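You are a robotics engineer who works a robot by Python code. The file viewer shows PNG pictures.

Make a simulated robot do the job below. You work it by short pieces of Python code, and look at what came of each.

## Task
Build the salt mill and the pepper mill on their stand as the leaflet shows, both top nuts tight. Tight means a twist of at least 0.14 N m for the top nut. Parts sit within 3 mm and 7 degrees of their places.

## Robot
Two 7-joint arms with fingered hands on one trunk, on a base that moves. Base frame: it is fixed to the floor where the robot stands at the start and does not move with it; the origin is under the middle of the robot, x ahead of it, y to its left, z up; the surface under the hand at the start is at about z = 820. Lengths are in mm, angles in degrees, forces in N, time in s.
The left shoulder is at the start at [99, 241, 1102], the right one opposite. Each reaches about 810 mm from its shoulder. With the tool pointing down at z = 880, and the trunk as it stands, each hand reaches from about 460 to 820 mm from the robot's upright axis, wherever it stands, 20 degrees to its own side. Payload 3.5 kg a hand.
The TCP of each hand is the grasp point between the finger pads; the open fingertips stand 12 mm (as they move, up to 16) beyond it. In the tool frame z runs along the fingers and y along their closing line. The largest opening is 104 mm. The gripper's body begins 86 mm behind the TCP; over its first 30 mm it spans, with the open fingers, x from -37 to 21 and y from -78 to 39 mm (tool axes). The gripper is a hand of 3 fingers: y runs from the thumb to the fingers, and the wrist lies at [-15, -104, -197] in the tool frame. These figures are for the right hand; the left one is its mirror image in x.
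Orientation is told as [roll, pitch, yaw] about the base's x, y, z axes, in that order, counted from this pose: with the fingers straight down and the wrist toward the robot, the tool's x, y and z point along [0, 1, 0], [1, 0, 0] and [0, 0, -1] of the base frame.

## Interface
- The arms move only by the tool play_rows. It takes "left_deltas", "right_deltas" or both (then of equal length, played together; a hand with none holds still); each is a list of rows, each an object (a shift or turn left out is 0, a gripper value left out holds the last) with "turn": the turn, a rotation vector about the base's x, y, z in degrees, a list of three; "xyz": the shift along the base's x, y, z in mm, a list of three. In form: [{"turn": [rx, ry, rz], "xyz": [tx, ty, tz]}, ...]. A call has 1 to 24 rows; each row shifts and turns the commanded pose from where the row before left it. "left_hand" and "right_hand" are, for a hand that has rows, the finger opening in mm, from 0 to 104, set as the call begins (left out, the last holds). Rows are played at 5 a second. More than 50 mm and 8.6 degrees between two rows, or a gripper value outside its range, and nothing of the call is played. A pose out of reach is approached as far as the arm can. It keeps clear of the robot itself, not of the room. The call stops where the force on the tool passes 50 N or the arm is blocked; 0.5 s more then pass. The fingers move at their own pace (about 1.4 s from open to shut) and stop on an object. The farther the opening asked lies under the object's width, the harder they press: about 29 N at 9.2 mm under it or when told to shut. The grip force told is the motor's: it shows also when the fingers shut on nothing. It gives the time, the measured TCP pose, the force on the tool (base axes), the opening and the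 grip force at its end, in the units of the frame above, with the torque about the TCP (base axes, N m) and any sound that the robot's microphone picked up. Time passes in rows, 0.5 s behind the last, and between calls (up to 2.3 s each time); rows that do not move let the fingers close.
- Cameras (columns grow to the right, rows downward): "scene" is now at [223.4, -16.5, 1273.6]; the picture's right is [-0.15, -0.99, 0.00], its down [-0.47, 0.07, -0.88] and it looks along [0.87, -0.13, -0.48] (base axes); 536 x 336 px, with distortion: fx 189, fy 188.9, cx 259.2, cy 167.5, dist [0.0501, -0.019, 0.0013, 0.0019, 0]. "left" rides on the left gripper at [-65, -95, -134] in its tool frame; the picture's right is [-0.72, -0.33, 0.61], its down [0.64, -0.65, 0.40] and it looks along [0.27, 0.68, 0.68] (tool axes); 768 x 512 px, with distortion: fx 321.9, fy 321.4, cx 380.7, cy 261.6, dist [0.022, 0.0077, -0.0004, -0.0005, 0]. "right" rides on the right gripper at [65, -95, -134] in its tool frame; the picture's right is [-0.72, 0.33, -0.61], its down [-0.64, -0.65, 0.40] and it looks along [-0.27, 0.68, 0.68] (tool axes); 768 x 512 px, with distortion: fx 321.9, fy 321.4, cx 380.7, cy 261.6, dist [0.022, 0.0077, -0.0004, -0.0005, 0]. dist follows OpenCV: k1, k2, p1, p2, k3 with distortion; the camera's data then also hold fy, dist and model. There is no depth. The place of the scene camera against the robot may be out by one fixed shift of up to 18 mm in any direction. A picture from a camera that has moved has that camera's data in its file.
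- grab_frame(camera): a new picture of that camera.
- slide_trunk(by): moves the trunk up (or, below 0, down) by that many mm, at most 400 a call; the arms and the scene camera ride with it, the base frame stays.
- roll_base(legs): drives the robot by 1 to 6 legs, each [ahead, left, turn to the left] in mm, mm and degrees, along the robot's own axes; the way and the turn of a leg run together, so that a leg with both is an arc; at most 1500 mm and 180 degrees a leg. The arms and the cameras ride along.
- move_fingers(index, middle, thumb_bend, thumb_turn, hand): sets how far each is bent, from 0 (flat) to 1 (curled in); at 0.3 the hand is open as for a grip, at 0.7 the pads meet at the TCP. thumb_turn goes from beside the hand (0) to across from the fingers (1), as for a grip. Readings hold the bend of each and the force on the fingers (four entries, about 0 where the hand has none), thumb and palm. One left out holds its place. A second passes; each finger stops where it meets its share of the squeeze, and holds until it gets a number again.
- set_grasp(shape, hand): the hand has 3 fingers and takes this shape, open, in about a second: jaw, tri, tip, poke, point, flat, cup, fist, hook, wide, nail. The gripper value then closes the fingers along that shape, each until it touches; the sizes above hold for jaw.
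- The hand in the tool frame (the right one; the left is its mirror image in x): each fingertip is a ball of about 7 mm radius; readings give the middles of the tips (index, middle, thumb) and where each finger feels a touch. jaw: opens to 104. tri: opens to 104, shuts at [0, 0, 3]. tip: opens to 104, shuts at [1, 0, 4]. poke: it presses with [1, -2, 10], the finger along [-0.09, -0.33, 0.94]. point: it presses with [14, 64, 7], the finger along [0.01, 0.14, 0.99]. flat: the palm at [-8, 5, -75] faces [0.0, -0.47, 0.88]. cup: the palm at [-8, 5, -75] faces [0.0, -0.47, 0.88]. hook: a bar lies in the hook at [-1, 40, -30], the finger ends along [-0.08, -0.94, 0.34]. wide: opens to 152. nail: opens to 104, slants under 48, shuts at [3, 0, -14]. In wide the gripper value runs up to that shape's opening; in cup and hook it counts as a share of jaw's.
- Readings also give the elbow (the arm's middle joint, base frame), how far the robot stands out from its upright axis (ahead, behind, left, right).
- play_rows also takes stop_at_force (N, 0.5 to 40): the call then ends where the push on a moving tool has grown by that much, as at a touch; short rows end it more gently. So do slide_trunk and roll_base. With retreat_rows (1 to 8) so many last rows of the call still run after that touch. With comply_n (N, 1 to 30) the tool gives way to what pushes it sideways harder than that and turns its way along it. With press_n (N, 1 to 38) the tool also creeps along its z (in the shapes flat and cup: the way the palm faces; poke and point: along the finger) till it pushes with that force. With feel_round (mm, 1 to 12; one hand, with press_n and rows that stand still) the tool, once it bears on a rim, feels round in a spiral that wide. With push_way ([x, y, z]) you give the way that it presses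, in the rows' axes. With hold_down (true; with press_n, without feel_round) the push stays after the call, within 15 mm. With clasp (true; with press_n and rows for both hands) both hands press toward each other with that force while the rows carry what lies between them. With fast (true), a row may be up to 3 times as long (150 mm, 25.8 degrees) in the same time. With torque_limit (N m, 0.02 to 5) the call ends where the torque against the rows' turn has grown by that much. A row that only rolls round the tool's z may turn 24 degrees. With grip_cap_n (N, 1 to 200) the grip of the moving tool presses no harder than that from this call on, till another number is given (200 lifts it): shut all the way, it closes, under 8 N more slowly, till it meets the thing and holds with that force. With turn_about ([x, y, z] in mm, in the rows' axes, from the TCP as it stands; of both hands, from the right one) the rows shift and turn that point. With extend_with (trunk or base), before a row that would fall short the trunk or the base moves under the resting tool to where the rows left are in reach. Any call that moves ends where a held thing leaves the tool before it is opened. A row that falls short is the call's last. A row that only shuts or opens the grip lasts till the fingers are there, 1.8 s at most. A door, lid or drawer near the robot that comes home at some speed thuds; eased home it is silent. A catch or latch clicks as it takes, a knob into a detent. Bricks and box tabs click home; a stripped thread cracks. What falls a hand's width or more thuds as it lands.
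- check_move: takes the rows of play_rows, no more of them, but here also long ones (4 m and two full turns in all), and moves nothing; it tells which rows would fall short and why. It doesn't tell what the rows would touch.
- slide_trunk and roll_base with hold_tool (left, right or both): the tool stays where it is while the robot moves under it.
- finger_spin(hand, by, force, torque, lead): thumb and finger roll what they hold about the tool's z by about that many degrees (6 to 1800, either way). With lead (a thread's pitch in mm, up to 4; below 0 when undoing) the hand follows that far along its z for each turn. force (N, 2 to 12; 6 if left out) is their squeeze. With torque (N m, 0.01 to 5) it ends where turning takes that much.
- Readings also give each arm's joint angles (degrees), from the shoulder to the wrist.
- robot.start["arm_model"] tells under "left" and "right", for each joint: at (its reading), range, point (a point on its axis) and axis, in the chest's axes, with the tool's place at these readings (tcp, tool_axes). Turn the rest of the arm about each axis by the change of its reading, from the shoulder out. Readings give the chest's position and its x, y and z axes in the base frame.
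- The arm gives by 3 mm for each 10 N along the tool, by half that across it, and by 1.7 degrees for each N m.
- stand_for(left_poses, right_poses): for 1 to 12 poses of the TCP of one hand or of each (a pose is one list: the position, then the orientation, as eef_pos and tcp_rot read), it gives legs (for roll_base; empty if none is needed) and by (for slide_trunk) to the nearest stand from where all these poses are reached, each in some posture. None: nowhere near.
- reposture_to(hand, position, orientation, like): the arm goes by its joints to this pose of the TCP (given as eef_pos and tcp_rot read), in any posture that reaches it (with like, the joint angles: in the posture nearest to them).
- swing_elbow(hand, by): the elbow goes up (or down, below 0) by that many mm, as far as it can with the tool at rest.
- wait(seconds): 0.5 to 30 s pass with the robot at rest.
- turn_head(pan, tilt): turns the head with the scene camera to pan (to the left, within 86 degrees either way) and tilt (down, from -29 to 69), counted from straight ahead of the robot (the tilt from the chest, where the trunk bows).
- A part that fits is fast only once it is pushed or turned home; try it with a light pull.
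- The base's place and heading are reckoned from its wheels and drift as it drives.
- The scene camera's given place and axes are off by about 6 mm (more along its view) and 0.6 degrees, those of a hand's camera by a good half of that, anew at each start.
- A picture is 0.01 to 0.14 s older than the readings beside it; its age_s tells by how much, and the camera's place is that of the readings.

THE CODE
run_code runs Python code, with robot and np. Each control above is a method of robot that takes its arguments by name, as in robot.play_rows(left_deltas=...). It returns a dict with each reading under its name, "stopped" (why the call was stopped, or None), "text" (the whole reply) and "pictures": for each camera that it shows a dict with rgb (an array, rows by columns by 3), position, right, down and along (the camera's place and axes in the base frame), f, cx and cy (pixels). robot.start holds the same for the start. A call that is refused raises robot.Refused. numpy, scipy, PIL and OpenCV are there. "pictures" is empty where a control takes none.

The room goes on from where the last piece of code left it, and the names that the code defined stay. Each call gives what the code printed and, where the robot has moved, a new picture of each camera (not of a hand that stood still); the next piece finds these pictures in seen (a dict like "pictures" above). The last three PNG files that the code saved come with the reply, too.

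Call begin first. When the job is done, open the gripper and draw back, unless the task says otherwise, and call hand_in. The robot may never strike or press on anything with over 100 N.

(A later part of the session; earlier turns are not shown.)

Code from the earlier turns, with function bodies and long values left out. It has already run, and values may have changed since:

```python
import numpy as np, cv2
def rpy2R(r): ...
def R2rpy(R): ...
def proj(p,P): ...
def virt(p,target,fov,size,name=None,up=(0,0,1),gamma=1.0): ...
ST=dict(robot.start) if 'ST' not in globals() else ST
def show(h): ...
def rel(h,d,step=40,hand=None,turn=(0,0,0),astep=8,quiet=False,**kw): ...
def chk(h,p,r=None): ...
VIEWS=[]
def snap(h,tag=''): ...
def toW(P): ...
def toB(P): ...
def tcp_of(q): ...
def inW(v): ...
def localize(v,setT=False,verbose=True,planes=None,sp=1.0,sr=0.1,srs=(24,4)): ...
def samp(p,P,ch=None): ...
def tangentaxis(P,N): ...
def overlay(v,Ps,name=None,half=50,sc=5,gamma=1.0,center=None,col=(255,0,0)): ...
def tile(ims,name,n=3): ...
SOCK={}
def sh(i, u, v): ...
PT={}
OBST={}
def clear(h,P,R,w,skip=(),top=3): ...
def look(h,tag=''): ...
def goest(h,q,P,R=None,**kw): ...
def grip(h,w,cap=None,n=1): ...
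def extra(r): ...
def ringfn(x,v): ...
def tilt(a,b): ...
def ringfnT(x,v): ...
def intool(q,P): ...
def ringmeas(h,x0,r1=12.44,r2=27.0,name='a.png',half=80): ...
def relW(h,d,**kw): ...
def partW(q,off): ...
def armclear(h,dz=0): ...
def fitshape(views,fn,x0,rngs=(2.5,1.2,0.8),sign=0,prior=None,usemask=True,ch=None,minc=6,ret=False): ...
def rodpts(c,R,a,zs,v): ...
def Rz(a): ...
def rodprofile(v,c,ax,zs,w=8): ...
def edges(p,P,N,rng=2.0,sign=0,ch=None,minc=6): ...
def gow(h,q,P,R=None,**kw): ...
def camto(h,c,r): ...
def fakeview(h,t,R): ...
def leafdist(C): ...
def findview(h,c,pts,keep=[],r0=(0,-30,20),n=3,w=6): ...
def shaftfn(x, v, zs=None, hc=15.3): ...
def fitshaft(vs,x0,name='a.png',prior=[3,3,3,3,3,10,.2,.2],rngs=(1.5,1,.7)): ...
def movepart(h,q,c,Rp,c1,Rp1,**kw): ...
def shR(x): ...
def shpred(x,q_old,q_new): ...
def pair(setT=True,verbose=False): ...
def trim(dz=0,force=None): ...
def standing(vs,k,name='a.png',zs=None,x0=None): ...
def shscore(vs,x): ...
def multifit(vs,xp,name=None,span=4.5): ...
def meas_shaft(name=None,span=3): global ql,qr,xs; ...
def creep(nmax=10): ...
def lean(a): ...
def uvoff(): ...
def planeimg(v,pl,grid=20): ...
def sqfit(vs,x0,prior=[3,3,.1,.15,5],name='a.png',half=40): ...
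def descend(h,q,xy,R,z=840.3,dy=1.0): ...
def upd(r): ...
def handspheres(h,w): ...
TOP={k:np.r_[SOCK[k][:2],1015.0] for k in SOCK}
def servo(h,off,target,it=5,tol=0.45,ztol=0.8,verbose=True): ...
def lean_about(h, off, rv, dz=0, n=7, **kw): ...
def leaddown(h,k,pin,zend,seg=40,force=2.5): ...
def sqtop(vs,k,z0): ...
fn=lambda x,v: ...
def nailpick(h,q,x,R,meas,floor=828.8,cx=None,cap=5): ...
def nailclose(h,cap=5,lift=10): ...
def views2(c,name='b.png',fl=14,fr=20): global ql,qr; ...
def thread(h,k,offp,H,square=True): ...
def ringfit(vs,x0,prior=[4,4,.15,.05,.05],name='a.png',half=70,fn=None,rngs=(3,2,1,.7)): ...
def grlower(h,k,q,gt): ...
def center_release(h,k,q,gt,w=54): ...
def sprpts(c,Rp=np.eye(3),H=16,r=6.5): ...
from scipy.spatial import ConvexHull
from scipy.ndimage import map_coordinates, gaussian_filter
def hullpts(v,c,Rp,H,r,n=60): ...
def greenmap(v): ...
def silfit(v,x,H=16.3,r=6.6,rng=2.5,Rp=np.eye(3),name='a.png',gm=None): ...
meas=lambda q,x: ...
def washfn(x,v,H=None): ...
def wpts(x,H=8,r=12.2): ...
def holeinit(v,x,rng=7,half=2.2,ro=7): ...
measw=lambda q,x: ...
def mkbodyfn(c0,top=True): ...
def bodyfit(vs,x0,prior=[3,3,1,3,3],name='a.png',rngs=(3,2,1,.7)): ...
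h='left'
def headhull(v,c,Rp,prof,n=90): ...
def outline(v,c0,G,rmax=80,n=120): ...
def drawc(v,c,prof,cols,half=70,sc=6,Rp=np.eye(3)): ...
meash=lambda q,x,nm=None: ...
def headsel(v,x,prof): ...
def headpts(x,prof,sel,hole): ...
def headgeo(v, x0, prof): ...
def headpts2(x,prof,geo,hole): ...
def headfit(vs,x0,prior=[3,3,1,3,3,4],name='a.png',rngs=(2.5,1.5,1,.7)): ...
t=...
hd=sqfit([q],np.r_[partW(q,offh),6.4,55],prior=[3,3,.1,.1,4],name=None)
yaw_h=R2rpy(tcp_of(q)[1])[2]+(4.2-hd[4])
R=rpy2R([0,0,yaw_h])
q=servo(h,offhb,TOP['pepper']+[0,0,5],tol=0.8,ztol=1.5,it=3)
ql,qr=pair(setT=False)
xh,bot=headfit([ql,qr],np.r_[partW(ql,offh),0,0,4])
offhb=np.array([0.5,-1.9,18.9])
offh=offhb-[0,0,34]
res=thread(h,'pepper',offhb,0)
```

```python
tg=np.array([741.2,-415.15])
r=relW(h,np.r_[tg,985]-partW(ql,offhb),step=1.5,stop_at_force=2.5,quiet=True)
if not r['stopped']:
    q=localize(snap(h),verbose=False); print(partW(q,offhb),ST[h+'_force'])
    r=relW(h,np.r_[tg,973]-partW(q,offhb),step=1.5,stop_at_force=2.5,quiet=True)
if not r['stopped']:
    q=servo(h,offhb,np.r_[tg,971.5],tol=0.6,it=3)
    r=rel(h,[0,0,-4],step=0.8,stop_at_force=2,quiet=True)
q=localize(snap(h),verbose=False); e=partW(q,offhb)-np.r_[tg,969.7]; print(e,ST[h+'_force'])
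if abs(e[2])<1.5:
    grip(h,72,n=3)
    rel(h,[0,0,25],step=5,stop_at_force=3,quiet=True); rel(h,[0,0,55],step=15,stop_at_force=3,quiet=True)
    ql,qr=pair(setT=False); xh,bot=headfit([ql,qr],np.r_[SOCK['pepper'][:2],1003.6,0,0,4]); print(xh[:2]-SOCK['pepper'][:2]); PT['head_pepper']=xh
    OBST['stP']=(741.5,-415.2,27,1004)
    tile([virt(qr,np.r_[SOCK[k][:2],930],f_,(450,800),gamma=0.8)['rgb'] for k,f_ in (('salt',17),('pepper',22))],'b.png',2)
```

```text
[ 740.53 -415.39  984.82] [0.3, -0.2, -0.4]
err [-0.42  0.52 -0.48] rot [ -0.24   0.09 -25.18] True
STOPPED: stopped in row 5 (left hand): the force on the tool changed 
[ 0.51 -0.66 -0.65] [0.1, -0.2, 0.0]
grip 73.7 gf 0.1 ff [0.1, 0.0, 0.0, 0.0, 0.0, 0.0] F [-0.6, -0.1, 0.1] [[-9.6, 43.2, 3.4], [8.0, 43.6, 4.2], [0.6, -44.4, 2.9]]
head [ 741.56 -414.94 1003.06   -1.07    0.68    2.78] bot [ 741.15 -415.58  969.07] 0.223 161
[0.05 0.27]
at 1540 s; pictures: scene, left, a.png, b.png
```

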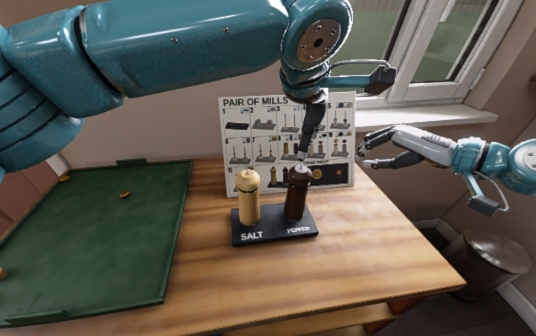

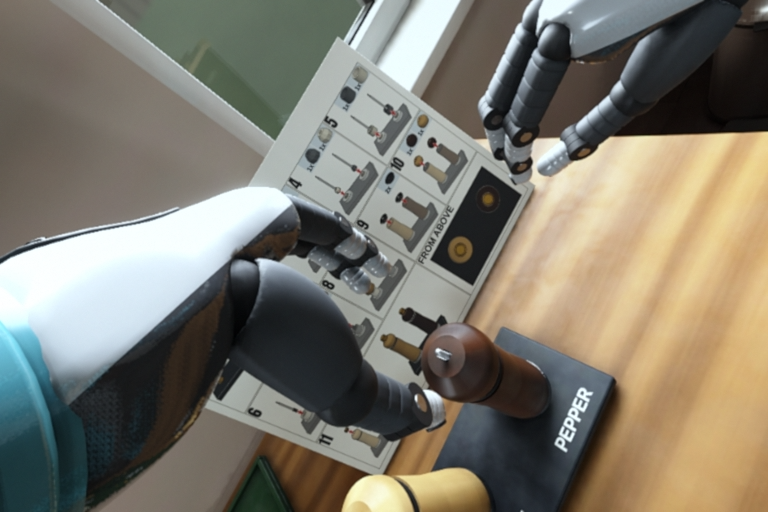

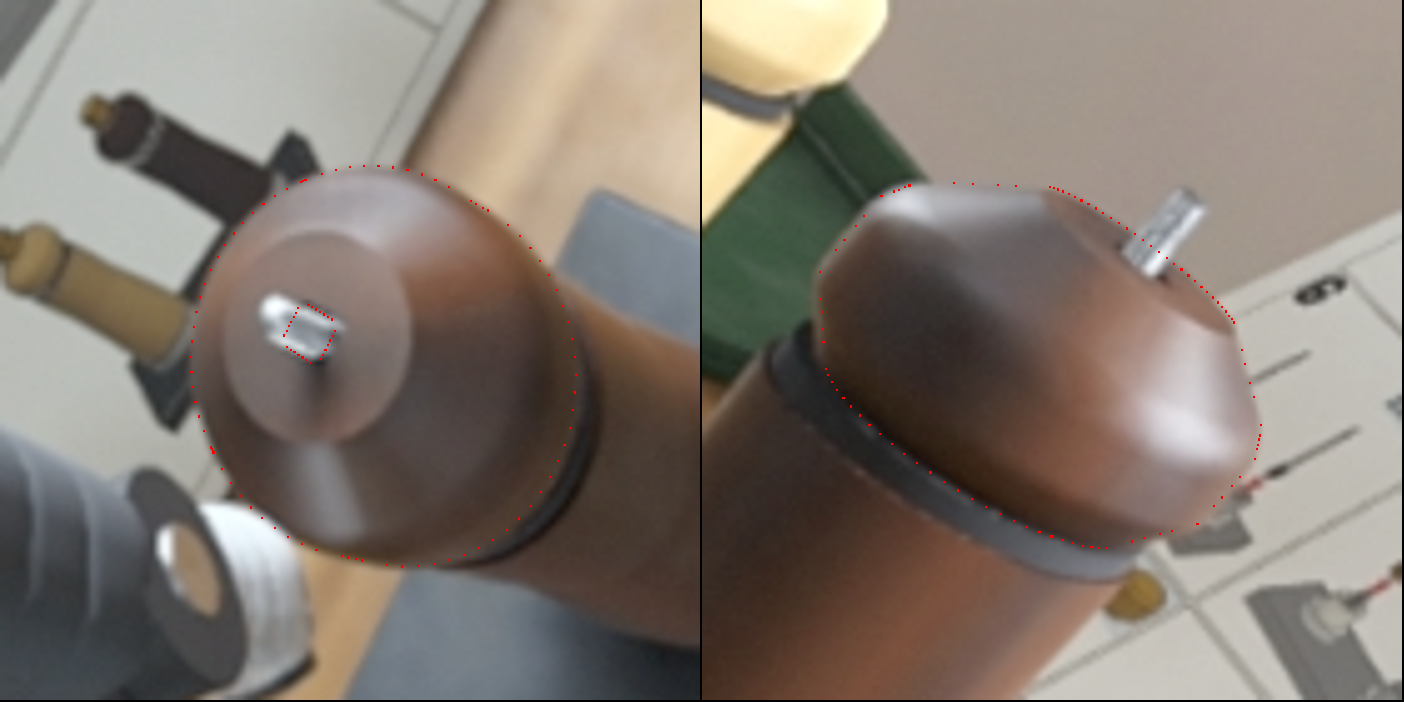

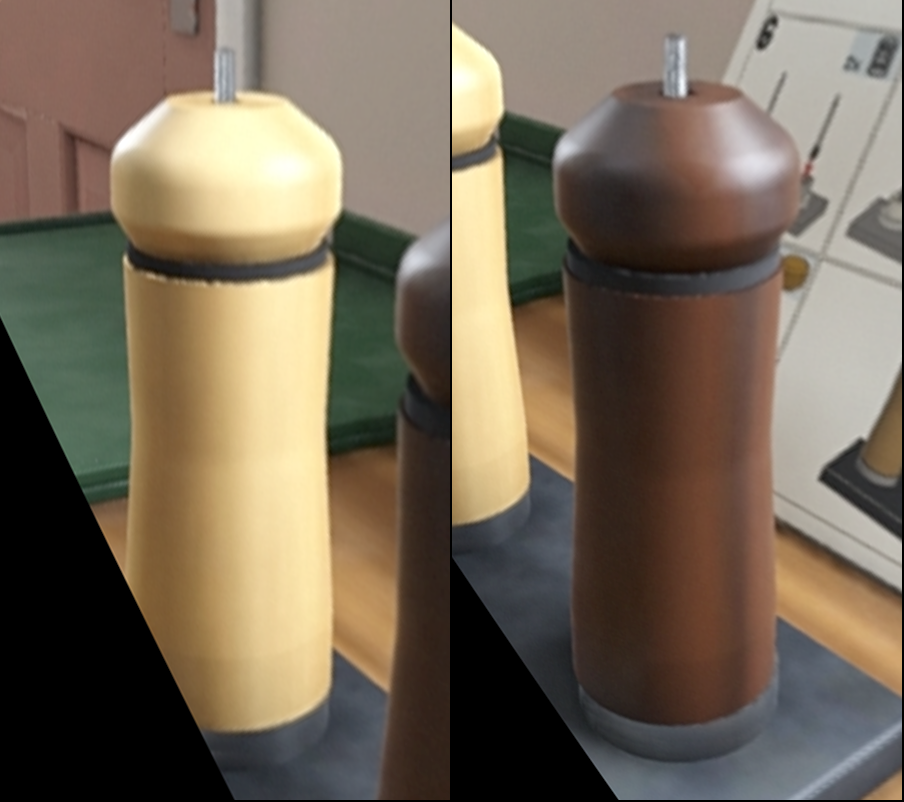

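```python
q=localize(snap(h),setT=True); gow(h,q,[745,-170,1070],rpy2R([0,0,-5]),step=25,astep=4); q=localize(snap(h),setT=True)
upd(robot.set_grasp(shape='nail',hand=h)); grip(h,36,n=2)
R=rpy2R([0,-30,0]); P=np.array([880,125,875.]); print(clear(h,P,R,36),str(chk(h,toB(P),[0,-30,0]))[:40])
gow(h,q,P+[0,0,90],R,step=25,astep=4); q=inW(snap(h)); gow(h,q,P,R,step=12,stop_at_force=3); qa=inW(snap(h)); print(qa['position'])
virt(qa,[862.4,80,836],13,(900,700),name='b.png',gamma=0.7);
```

```text
loc left n 122 med 0.07 d [-0.04  0.04 -0.14  0.03 -0.04 -0.01]
loc left n 170 med 0.06 d [ 0.42  0.08  0.11  0.1  -0.06 -0.13]
grip 35.8 gf 0.0 ff [0.1, 0.1, 0.1, 0.0, 0.0, 0.1] F [-0.2, -0.6, 0.4] [[-2.2, 24.9, -13.8], [9.0, -3.9, -48.0], [-1.6, -26.5, -15.0]]
[(37.0, 'nutA', 9), (123.8, 'holdA', 18), (142.5, 'holdB', 18)] every row is in reach
left fingertips at
[731.17  59.03 945.6 ]
at 1555 s; pictures: scene, left, b.png
```

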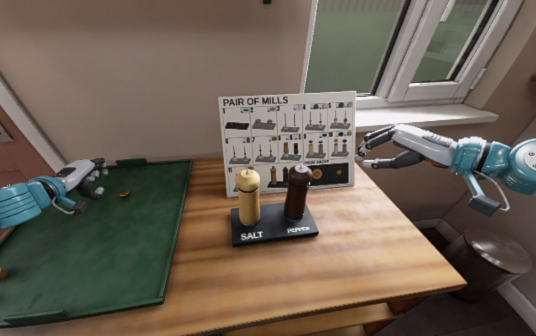

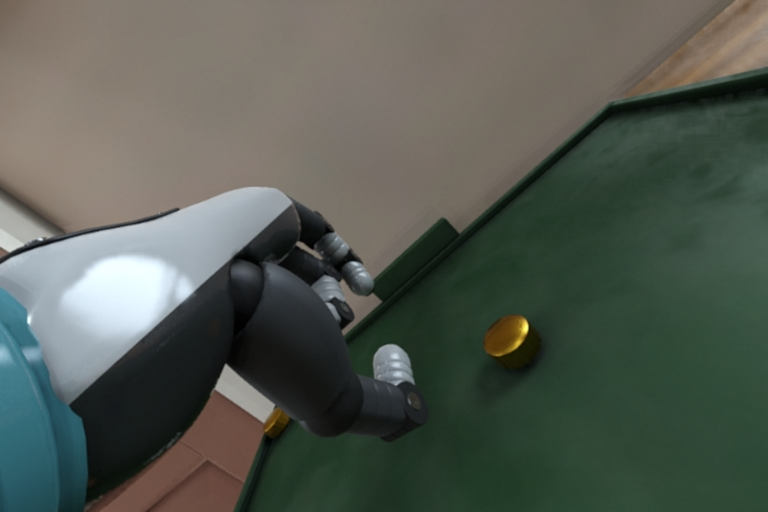

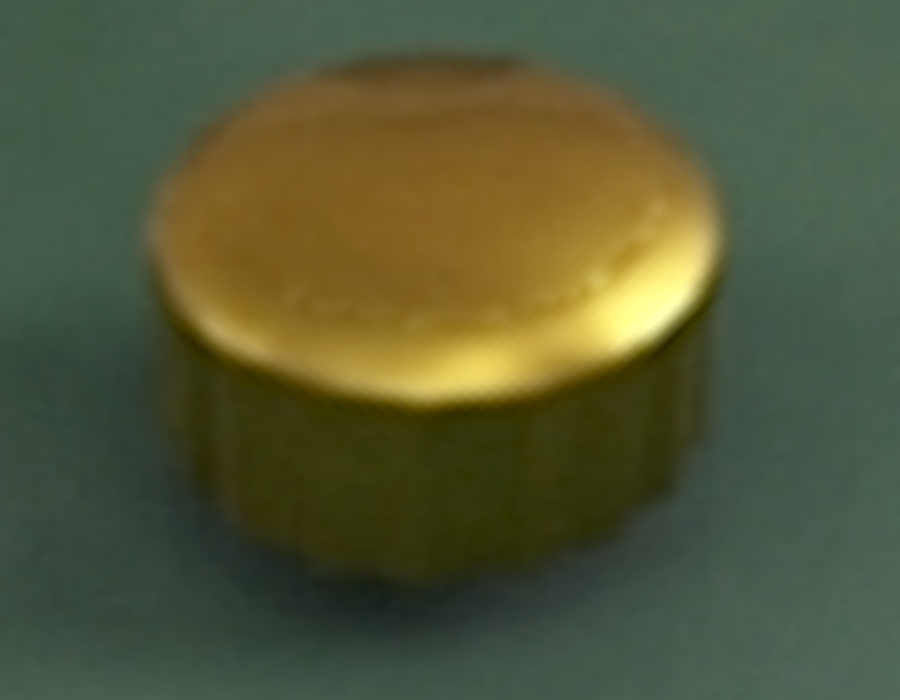

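```python
NPROF=[(8,14.2),(11,13),(12.1,11),(12.1,0)]; NH=14.2
def revgeo(v,x0,prof,H):
    a=np.radians(np.arange(0,360,5.)); Rp=tilt(x0[3],x0[4]); c=np.array(x0[:3])
    P=np.vstack([np.c_[r*np.cos(a),r*np.sin(a),0*a+z] for r,z in prof])@Rp.T+c; idx=ConvexHull(np.array(proj(v,P))).vertices
    S=set(idx); arc=[i for i in idx if ((i//72)*72+(i+1)%72 in S) and ((i//72)*72+(i-1)%72 in S)]
    seg=[(i,j) for i,j in zip(idx,np.roll(idx,-1)) if abs(i//72-j//72)==1 and abs(prof[i//72][1]-prof[j//72][1])>4]
    return arc,seg
def revpts(x,prof,geo):
    Rp=tilt(x[3],x[4]); c=np.array(x[:3]); P=[];N=[];T=[]
    def pt(i):
        r,z=prof[i//72]; a=np.radians(i%72*5.); n=np.array([np.cos(a),np.sin(a),0]); return n*r+[0,0,z],n
    for i in geo[0]:
        p,n=pt(i); P.append(p); N.append(n); T.append(np.cross([0,0,1],n))
    for i,j in geo[1]:
        (p,n),(p2,n2)=pt(i),pt(j)
        for s in np.linspace(.15,.85,7): P.append(p+s*(p2-p)); N.append(n); T.append((p2-p)/np.linalg.norm(p2-p))
    return np.array(P)@Rp.T+c,np.array(N)@Rp.T,np.array(T)@Rp.T
def nutfit(vs,x0,prior=[3,3,.1,.2,.2],name='a.png',rngs=(3,2,1.2,.8)):
    # x = bottom centre, tilt
    geos={id(v):revgeo(v,x0,NPROF,NH) for v in vs}; fn=lambda x,v:revpts(x,NPROF,geos[id(v)])
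    x,r_,n_=fitshape(vs,fn,x0,prior=prior,rngs=rngs,usemask=False,minc=2)
    if name: tile([overlay(v,[fn(x,v)[0]],half=40,sc=7,gamma=0.6) for v in vs],name)
    print('nut',x,r_,n_); return x
n=nutfit([qa],[862.4,80.6,828.8,0,0],name='c.png')
R=rpy2R([0,0,0]); rel(h,[0,0,20],quiet=True); q=inW(snap(h)); gow(h,q,np.r_[n[:2],880],R,step=8,astep=4,stop_at_force=3)
q=inW(snap(h)); n=nutfit([q],n); print(intool(q,n))
```

```text
nut [865.59  80.93 828.77   0.    -0.01] 0.259 63
nut [865.57  81.99 828.72  -0.    -0.02] 0.271 76
[ 1.3  -2.16 52.98]
at 1560 s; pictures: scene, left, c.png, a.png
```

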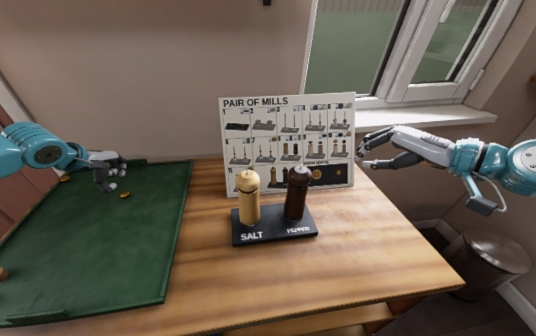

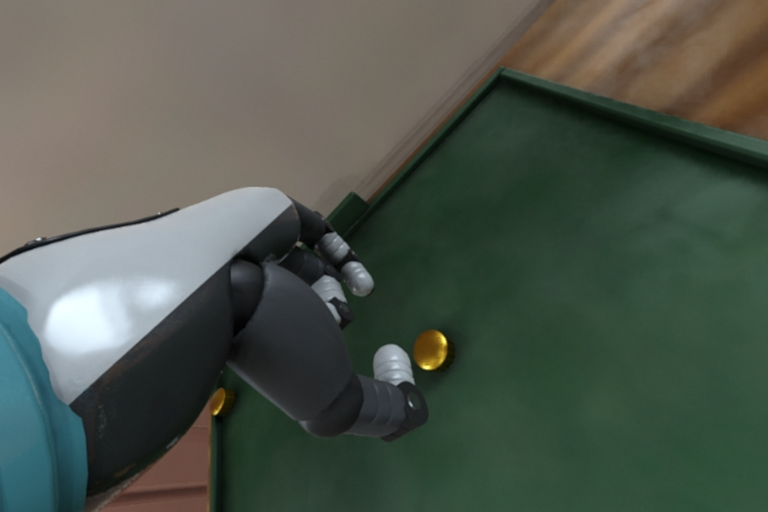

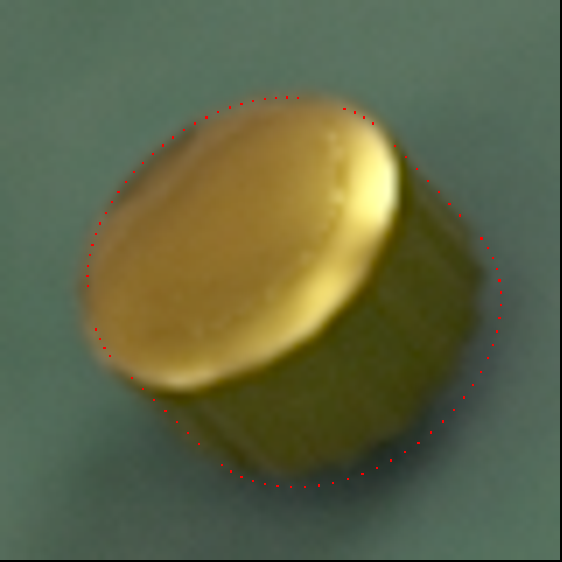

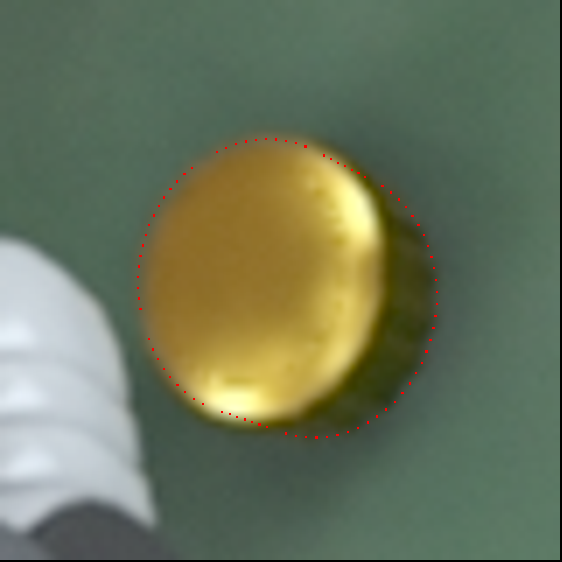

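```python
NPROF=[(8,15),(11,13.8),(12.1,12),(12.1,2)]
n[:2]-=[0.5,0.35]
measn=lambda q,x:nutfit([q],x,name='c.png')
qd,n=nailpick(h,q,n,R,measn,cx=-2.3); print(ST[h+'_finger forces'])
nailclose(h,cap=6,lift=14)
q=inW(snap(h)); offn=intool(qd,n); n2=nutfit([q],np.r_[partW(q,offn),0,0],prior=[3,3,.2,2,2]); print(offn,intool(q,n2))
```

```text
nut [863.98  81.06 828.67  -0.05   0.06] 0.348 67
tool [-2.8   0.66 15.01]
nut [864.84  82.4  828.68  -0.11   0.09] 0.36 67
tool [-1.64 -0.94 -2.02]
[0.2, 0.3, 2.5] [[-5.4, 21.0, -7.2], None, None]
nut [864.13  81.5  828.67  -0.11   0.21] 0.432 66
down tool [-2.16 -1.91 -7.7 ] -7.828399084264902
[2.8, 0.0, 0.0, 0.0, 0.1, 0.0]
19.1 [9.1, 0.2, 0.0, 0.0, 6.8, 0.1] [[-4.0, 12.7, -11.8], None, [-4.7, -13.3, -13.6]]
19.8 [3.5, 0.0, 0.0, 0.0, 3.3, 0.0] [[-3.3, 10.5, -14.6], None, [-2.5, -12.9, -14.4]]
nut [864.1   81.56 839.15  -2.38   5.  ] 0.19 67
[-2.16 -1.91 -7.7 ] [-2.81 -0.53 -7.64]
at 1570 s; pictures: scene, left, c.png, a.png
```

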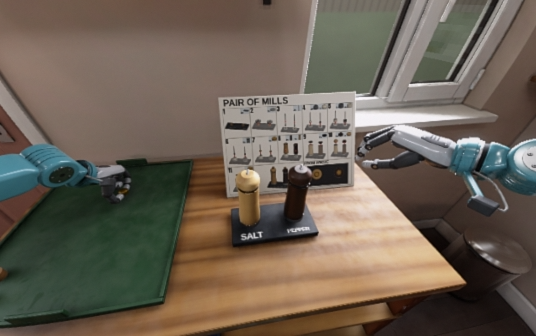

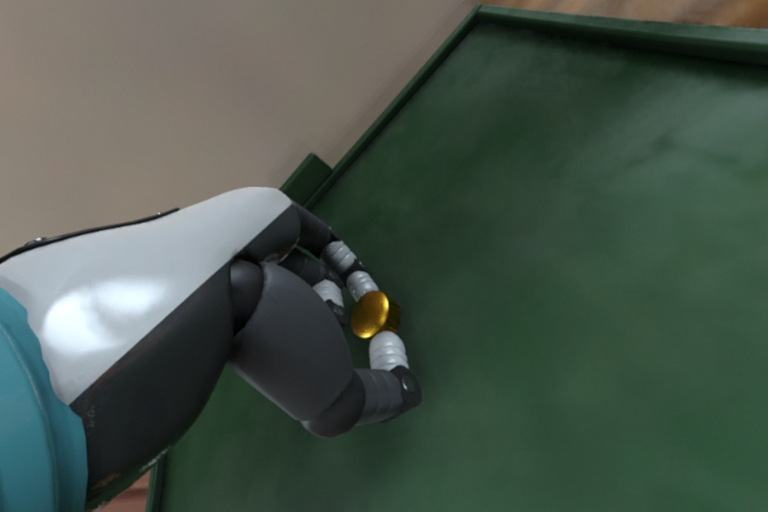

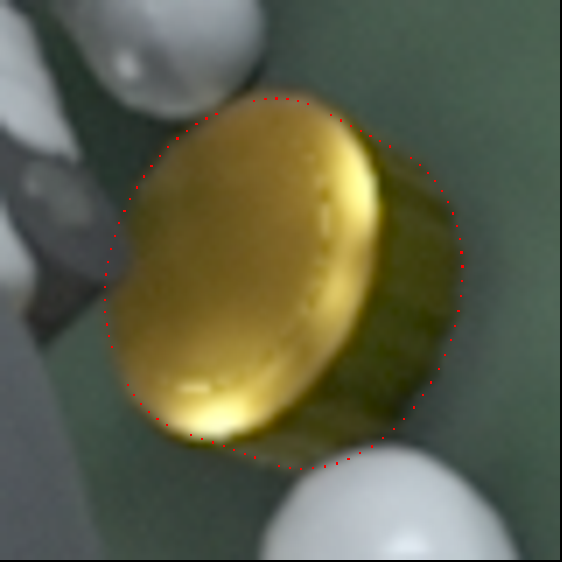

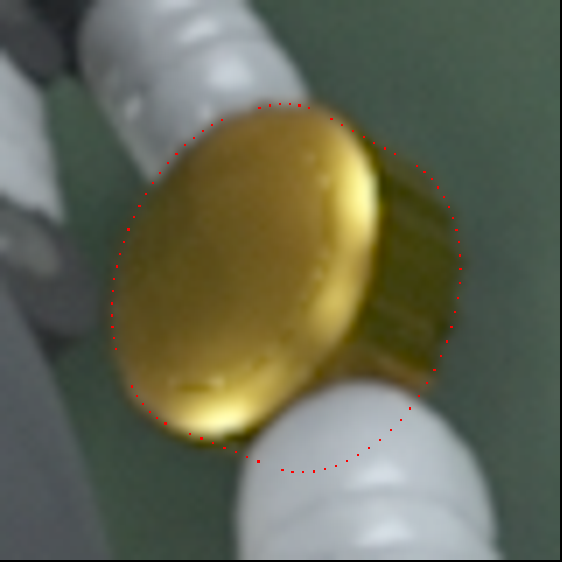

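```python
print(ST[h+'_finger forces']); OBST.pop('nutA',None); offn=np.array([-2.4,-0.8,-7.7])
rel(h,[-10,-10,50],step=8,quiet=True); print(ST[h+'_finger forces'])
rel(h,[-100,-220,170],step=20,quiet=True); q=localize(snap(h),setT=True)
gow(h,q,TOP['pepper']+[0,0,42]-R@offn,R,step=18); show(h)
q=servo(h,offn,TOP['pepper']+[0,0,12],tol=0.8,ztol=1.5,it=3)
views2(TOP['pepper']+[0,0,10],fl=22,fr=10); print(ST[h+'_finger forces'],ST[h+'_touch'])
```

```text
[3.4, 0.0, 0.0, 0.0, 3.3, 0.1]
[3.4, 0.1, 0.1, 0.1, 3.3, 0.0]
loc left n 106 med 0.08 d [ 1.29 -0.92 -0.48 -0.02 -0.03  0.05]
left t 1578.9 pos [742.4, -411.3, 1048.5] rot [-0.3, -0.1, 0.6] F [0.4, -0.4, -1.0] T [0.03, 0.0, -0.02] w 19.7 gf 2.6 J [122.9, -11.0, -92.4, 71.7, 75.4, -85.7, 83.9]
err [ -0.53   0.4  -29.53] rot [-0.35 -0.23  0.19] True
err [-1.75 -0.69 -1.11] rot [-0.35 -0.23  0.19] True
err [0.35 0.16 0.07] rot [-0.35 -0.24  0.18] True
[2.7, 0.0, 0.0, 0.0, 2.9, 0.1] [[-3.2, 11.1, -13.6], None, [-2.8, -13.4, -14.2]]
at 1583 s; pictures: scene, left, b.png
```

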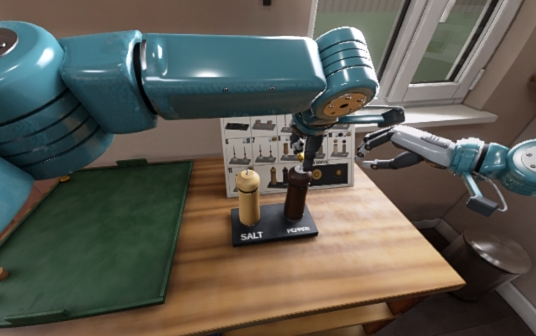

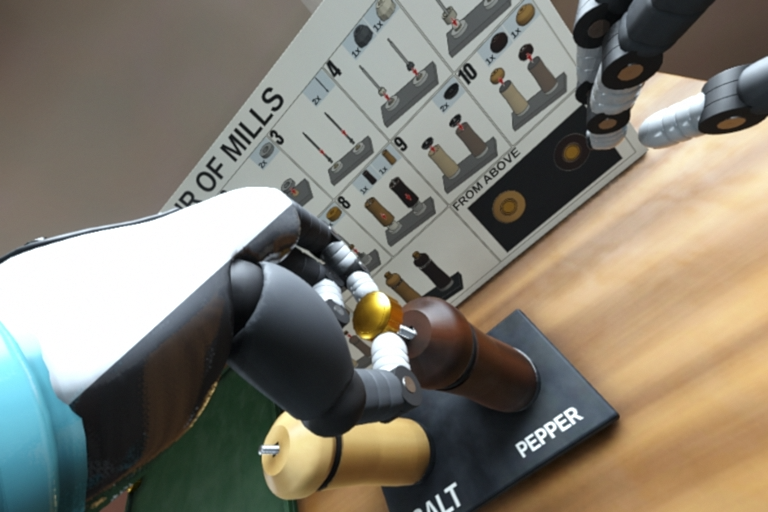

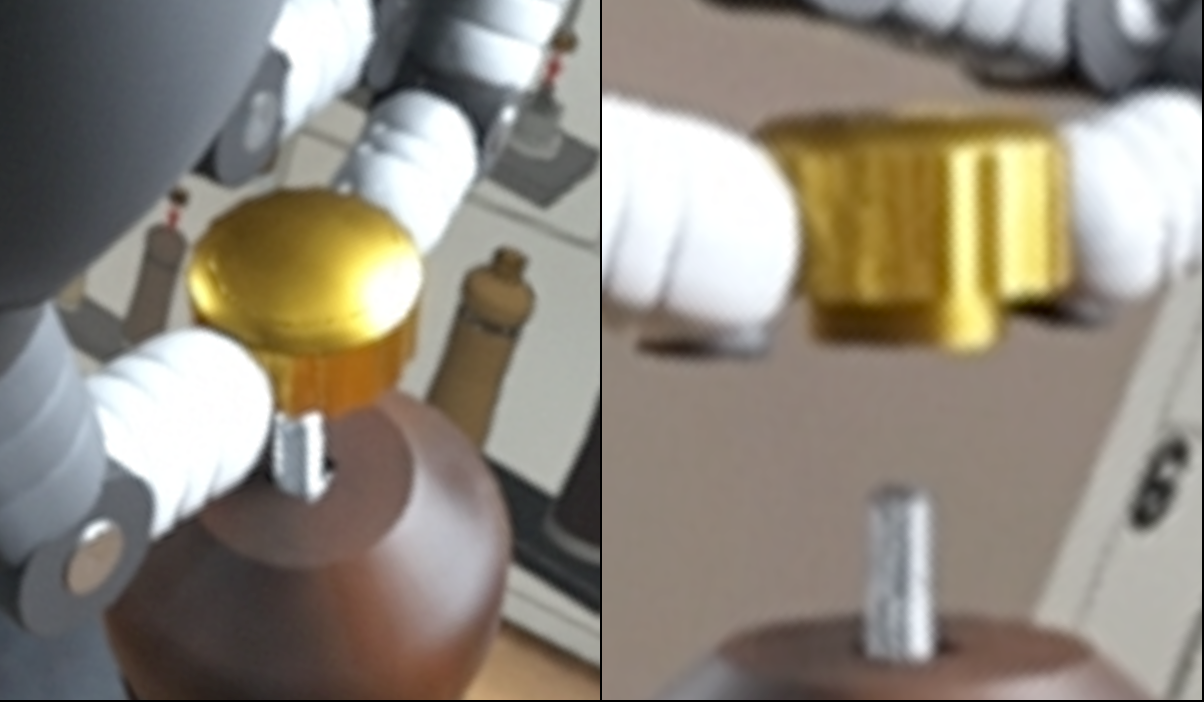

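```python
NPROF=[(8.5,16.3),(11.3,15.0),(12.0,13.5),(12.0,4),(7,0)]
n3=nutfit([ql,qr],np.r_[partW(ql,[-2.4,-0.5,-6.7]),0,0],prior=[3,3,1,2,2]); print(intool(ql,n3),n3[:3]-TOP['pepper'])
best=[]
for i,v in enumerate(VIEWS):
    if 'R' not in v or v.get('t',0)<720 or v['t']>1110: continue
    for k in ('salt','pepper'):
        d=np.linalg.norm(np.array(v['position'])-TOP[k]); 
        if d<110:
            u=np.array(proj(v,np.array([TOP[k],TOP[k]-[0,0,14]])))
            if u.min()>3 and u[:,0].max()<765: best.append((round(d),i,k))
best.sort(); print(best[:5])
_,i,k=best[0]; v=localize(VIEWS[i],verbose=False,sp=3,sr=.5)
zs=np.arange(1002,1014,0.05); g=v['rgb'].astype(float).mean(2); S=0
for off in (-1,-.5,0,.5,1):
    P=np.c_[0*zs+TOP[k][0],0*zs+TOP[k][1],zs]; dv=np.array(v['position'])-TOP[k]; dv[2]=0; dv/=np.linalg.norm(dv); P=P+2.3*dv+off*np.cross([0,0,1],dv)
    s=map_coordinates(g,np.array(proj(v,P))[:,::-1].T,order=1); s=s-np.polyval(np.polyfit(zs-1008,s,3),zs-1008)
    ps=np.arange(0.5,3,0.01); S=S+np.abs(np.exp(2j*np.pi*zs[None]/ps[:,None])@s)
print('pitch',ps[S.argmax()]); virt(v,TOP[k]-[0,0,7],14,(400,600),name='b.png');
```

```text
nut [ 739.92 -416.95 1026.11   -1.59    1.27] 0.134 111
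[-4.04 -1.79 -6.86] [-1.33 -1.8  11.11]
[(96, 239, 'salt'), (96, 284, 'salt'), (96, 361, 'salt'), (96, 362, 'salt'), (96, 401, 'pepper')]
pitch 0.8000000000000003
at 1583 s; pictures: a.png, b.png
```

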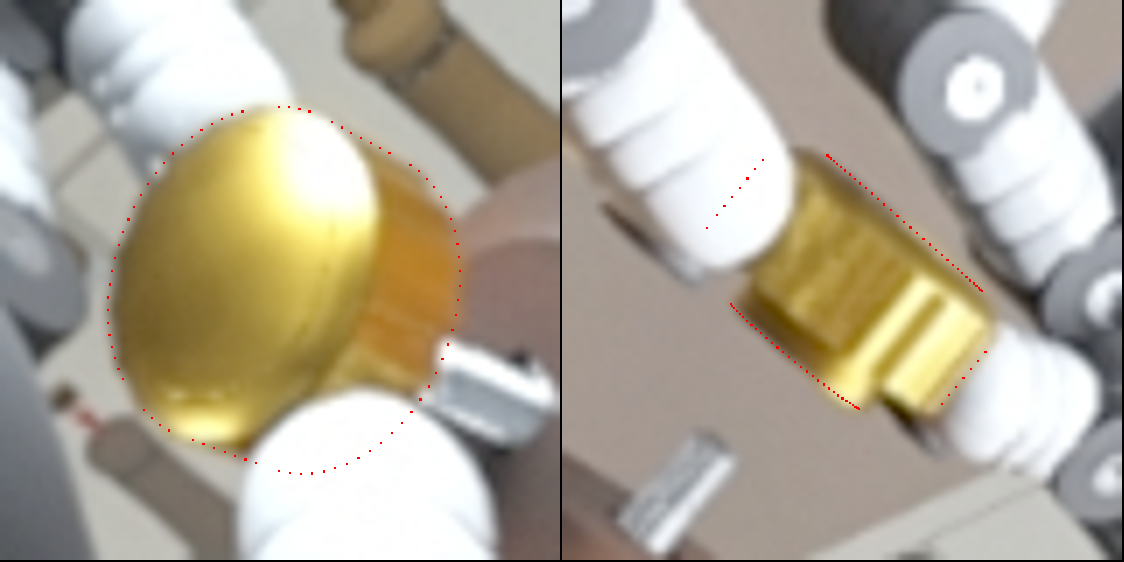

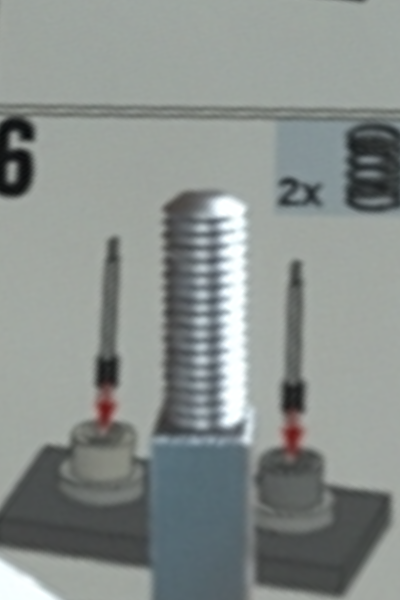

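```python
offn=np.array([-3.0,-1.15,-6.8]); qlA,qrA=ql,qr
lean_about(h,offn,[0,0,-45],n=12,stop_at_force=3)
q=servo(h,offn,TOP['pepper']+[0,0,5],tol=0.6,ztol=1.2,it=4); show(h)
views2(TOP['pepper']+[0,0,6],fl=18,fr=10); print(partW(ql,offn)-TOP['pepper'],ql['position'],qr['position'],ST[h+'_finger forces'])
```

```text
err [ 0.96  1.46 -6.35] rot [ -0.17  -0.26 -44.93] True
err [-0.15  0.56  0.58] rot [ -0.16  -0.26 -44.91] True
left t 1587.9 pos [745.6, -412.2, 1012.5] rot [-0.2, -0.2, -44.6] F [-0.1, -0.3, -1.5] T [0.01, -0.03, -0.01] w 19.4 gf 2.6 J [111.4, 1.1, -86.5, 79.6, 77.3, -64.9, 38.2]
[ 0.12 -0.61  4.48] [ 631.37 -395.01 1147.13] [ 591.45 -613.93 1053.85] [2.8, 0.0, 0.1, 0.0, 2.7, 0.0]
at 1588 s; pictures: scene, left, b.png
```

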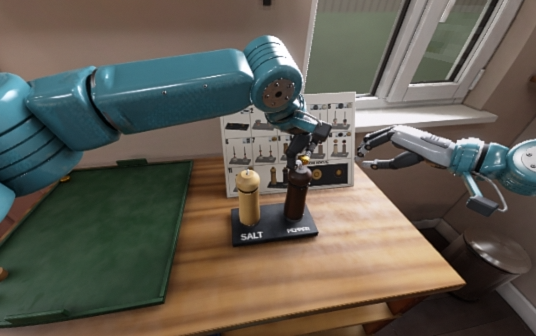

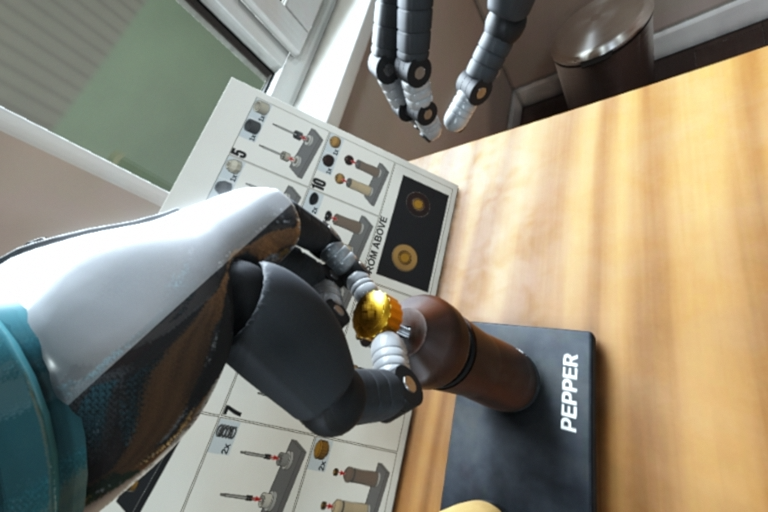

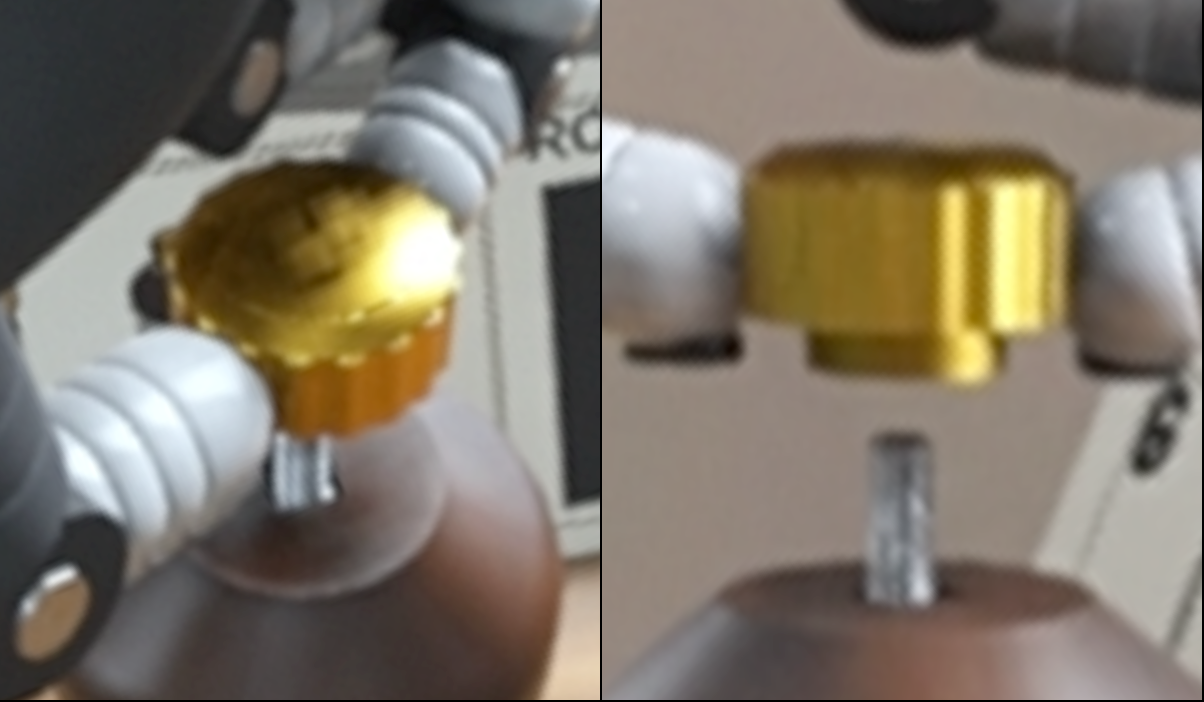

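```python
offn=np.array([-3.6,-1.2,-6.8]); TOP['pepper'][:2]=[741.1,-415.3]
q=servo(h,offn,TOP['pepper']+[0,0,1.2],tol=0.35,ztol=0.8,it=7)
r=rel(h,[0,0,-7],step=0.6,stop_at_force=1.5,quiet=True)
views2(TOP['pepper']+[0,0,3],fl=18,fr=10); print(partW(ql,offn)-TOP['pepper'],ST[h+'_force'],ST[h+'_finger forces'],ST[h+'_touch'])
```

```text
err [ 0.18  0.82 -3.25] rot [ -0.16  -0.27 -44.91] True
err [ 0.14  0.81 -0.09] rot [ -0.17  -0.25 -44.91] True
err [ 0.98 -0.36  0.1 ] rot [ -0.14  -0.27 -44.9 ] True
err [-0.61 -0.14 -0.83] rot [ -0.13  -0.26 -44.91] True
err [ 0.26 -0.34  0.22] rot [ -0.18  -0.25 -44.91] True
[-0.13  0.31 -7.17] [-0.4, -0.5, -0.8] [2.8, 0.0, 0.0, 0.1, 2.9, 0.0] [[-3.6, 11.0, -13.7], None, [-3.8, -12.6, -15.3]]
at 1596 s; pictures: scene, left, b.png
```

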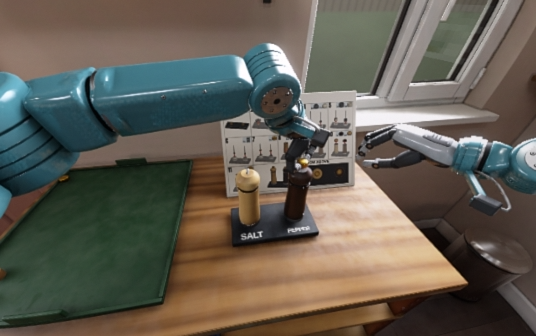

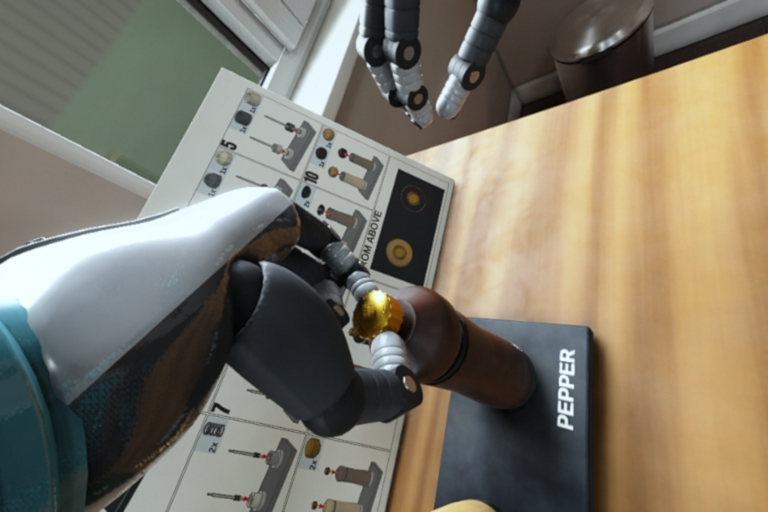

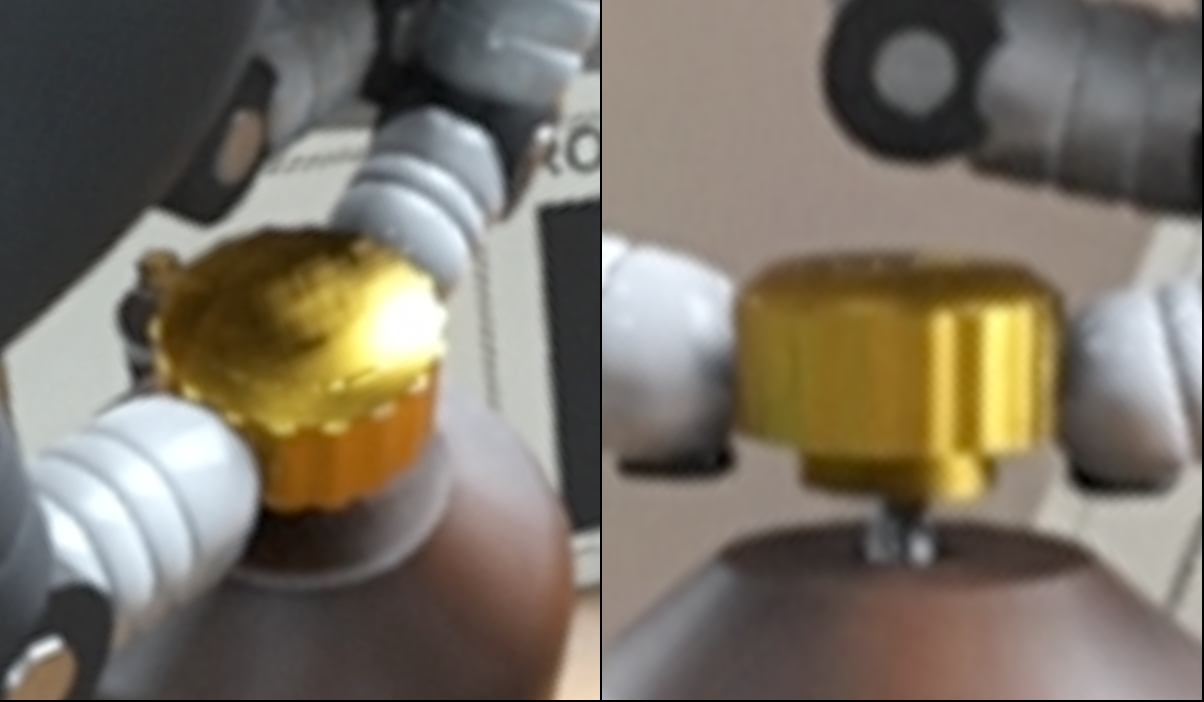

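```python
r=rel(h,[0,0,-3.0],step=0.5,stop_at_force=1.5,quiet=True)
views2(TOP['pepper']+[0,0,-2],fl=18,fr=10); print(partW(ql,offn)-TOP['pepper'],ST[h+'_force'],ST[h+'_finger forces'],ST[h+'_touch'])
print(upd(robot.wait(seconds=1.5))['text'][:1800])
```

```text
[ 0.23  1.85 -8.78] [-0.4, 0.1, 0.0] [2.8, 0.1, 0.0, 0.0, 2.7, 0.0] [[-3.6, 11.2, -13.7], None, [-4.0, -13.4, -15.8]]
t: 1599.8
left_eef_pos: [747.6, -409.7, 998.9]
left_tcp_rot: [-0.2, -0.1, -44.5]
left_force: [-0.1, -0.1, 0.9]
left_mean force: [0.08, -0.12, -0.11]
left_ft_torque: [0.0, -0.01, 0.01]
left_grip_width: 19.4
left_gripper_force: 2.8
left_shape: nail
left_bend: [0.73, 0.97, 0.5, 1.0]
left_finger forces: [2.9, 0.0, 0.0, 0.0, 2.8, 0.0]
left_fingertips: [[-2.9, 16.1, -14.1], [9.3, -3.8, -53.9], [-1.6, -19.4, -15.1]]
left_touch: [[-4.0, 11.2, -14.5], -, [-4.4, -13.3, -15.0]]
left_joint angles: [111.8, 1.9, -88.4, 81.0, 77.3, -63.2, 39.4]
left_elbow: [605.1, -55.1, 1177.6]
right_eef_pos: [754.3, -560.0, 1011.1]
right_tcp_rot: [0.3, -39.9, 39.7]
right_force: [-0.6, 0.0, 0.4]
right_mean force: [-0.22, -0.06, 0.06]
right_ft_torque: [0.0, 0.01, -0.01]
right_grip_width: 5.2
right_gripper_force: 0.1
right_shape: tri
right_bend: [0.67, 0.68, 0.68, 1.0]
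right_finger forces: [0.1, 0.1, 0.0, 0.0, 0.0, 0.0]
right_fingertips: [[6.9, 10.1, 4.2], [-8.5, 9.5, 4.1], [-0.2, -11.5, 2.8]]
right_joint angles: [92.1, 87.4, -85.1, 117.4, 132.8, -13.2, -46.5]
right_elbow: [353.7, -825.4, 1113.4]
trunk travel left (down, up): [-221.0, 533.0]
robot x, y, heading: [214.4, -280.1, 0.6]
stands out: [578.0, 240.0, 297.0, 604.0]
chest position: [287.6, -281.3, 1124.7]
chest axes: [[0.9794, 0.008, -0.202], [-0.0081, 1.0, 0.0], [0.202, 0.0016, 0.9794]]
head pan, tilt: [-4.9, 38.0]
at 1600 s; pictures: scene, b.png
```

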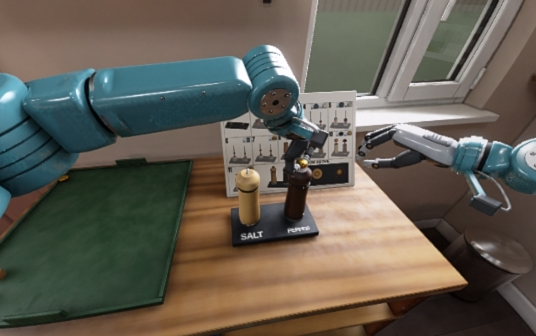

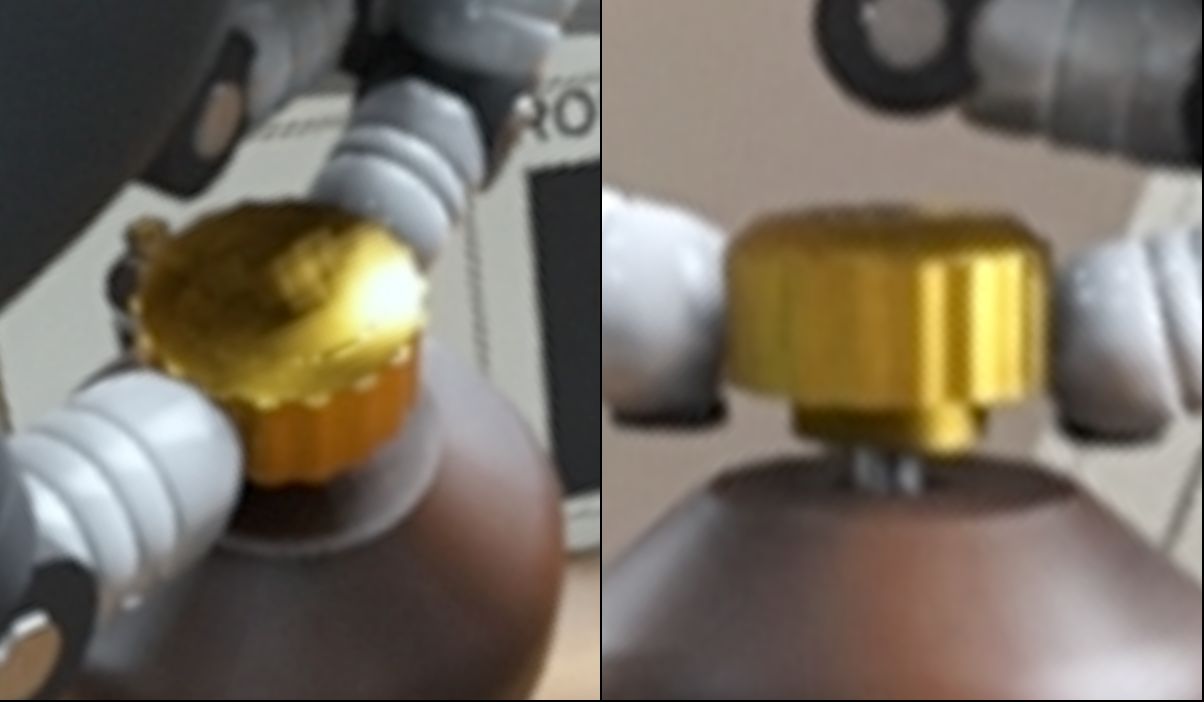

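```python
q=servo(h,offn,np.r_[SOCK['pepper'][:2]-[0.2,0],1015-9.0],tol=0.45,ztol=0.7,it=5)
r=rel(h,[0,0,-2.0],step=0.4,stop_at_force=1.5,quiet=True)
views2(TOP['pepper']+[0,0,-2],fl=18,fr=10); print(partW(ql,offn)-TOP['pepper'],ST[h+'_mean force'],ST[h+'_finger forces'],ST[h+'_touch'])
```

```text
err [ 0.03 -1.73 -0.2 ] rot [ -0.16  -0.27 -44.91] True
err [ 0.19 -0.22 -0.1 ] rot [ -0.15  -0.28 -44.92] True
STOPPED: stopped in row 5 (left hand): the force on the tool changed 
[-0.47 -0.44 -9.19] [-0.11, 0.17, 0.86] [3.1, 0.1, 0.0, 0.0, 3.1, 0.1] [[-3.6, 10.9, -14.3], None, [-4.3, -13.0, -14.6]]
at 1603 s; pictures: scene, b.png
```

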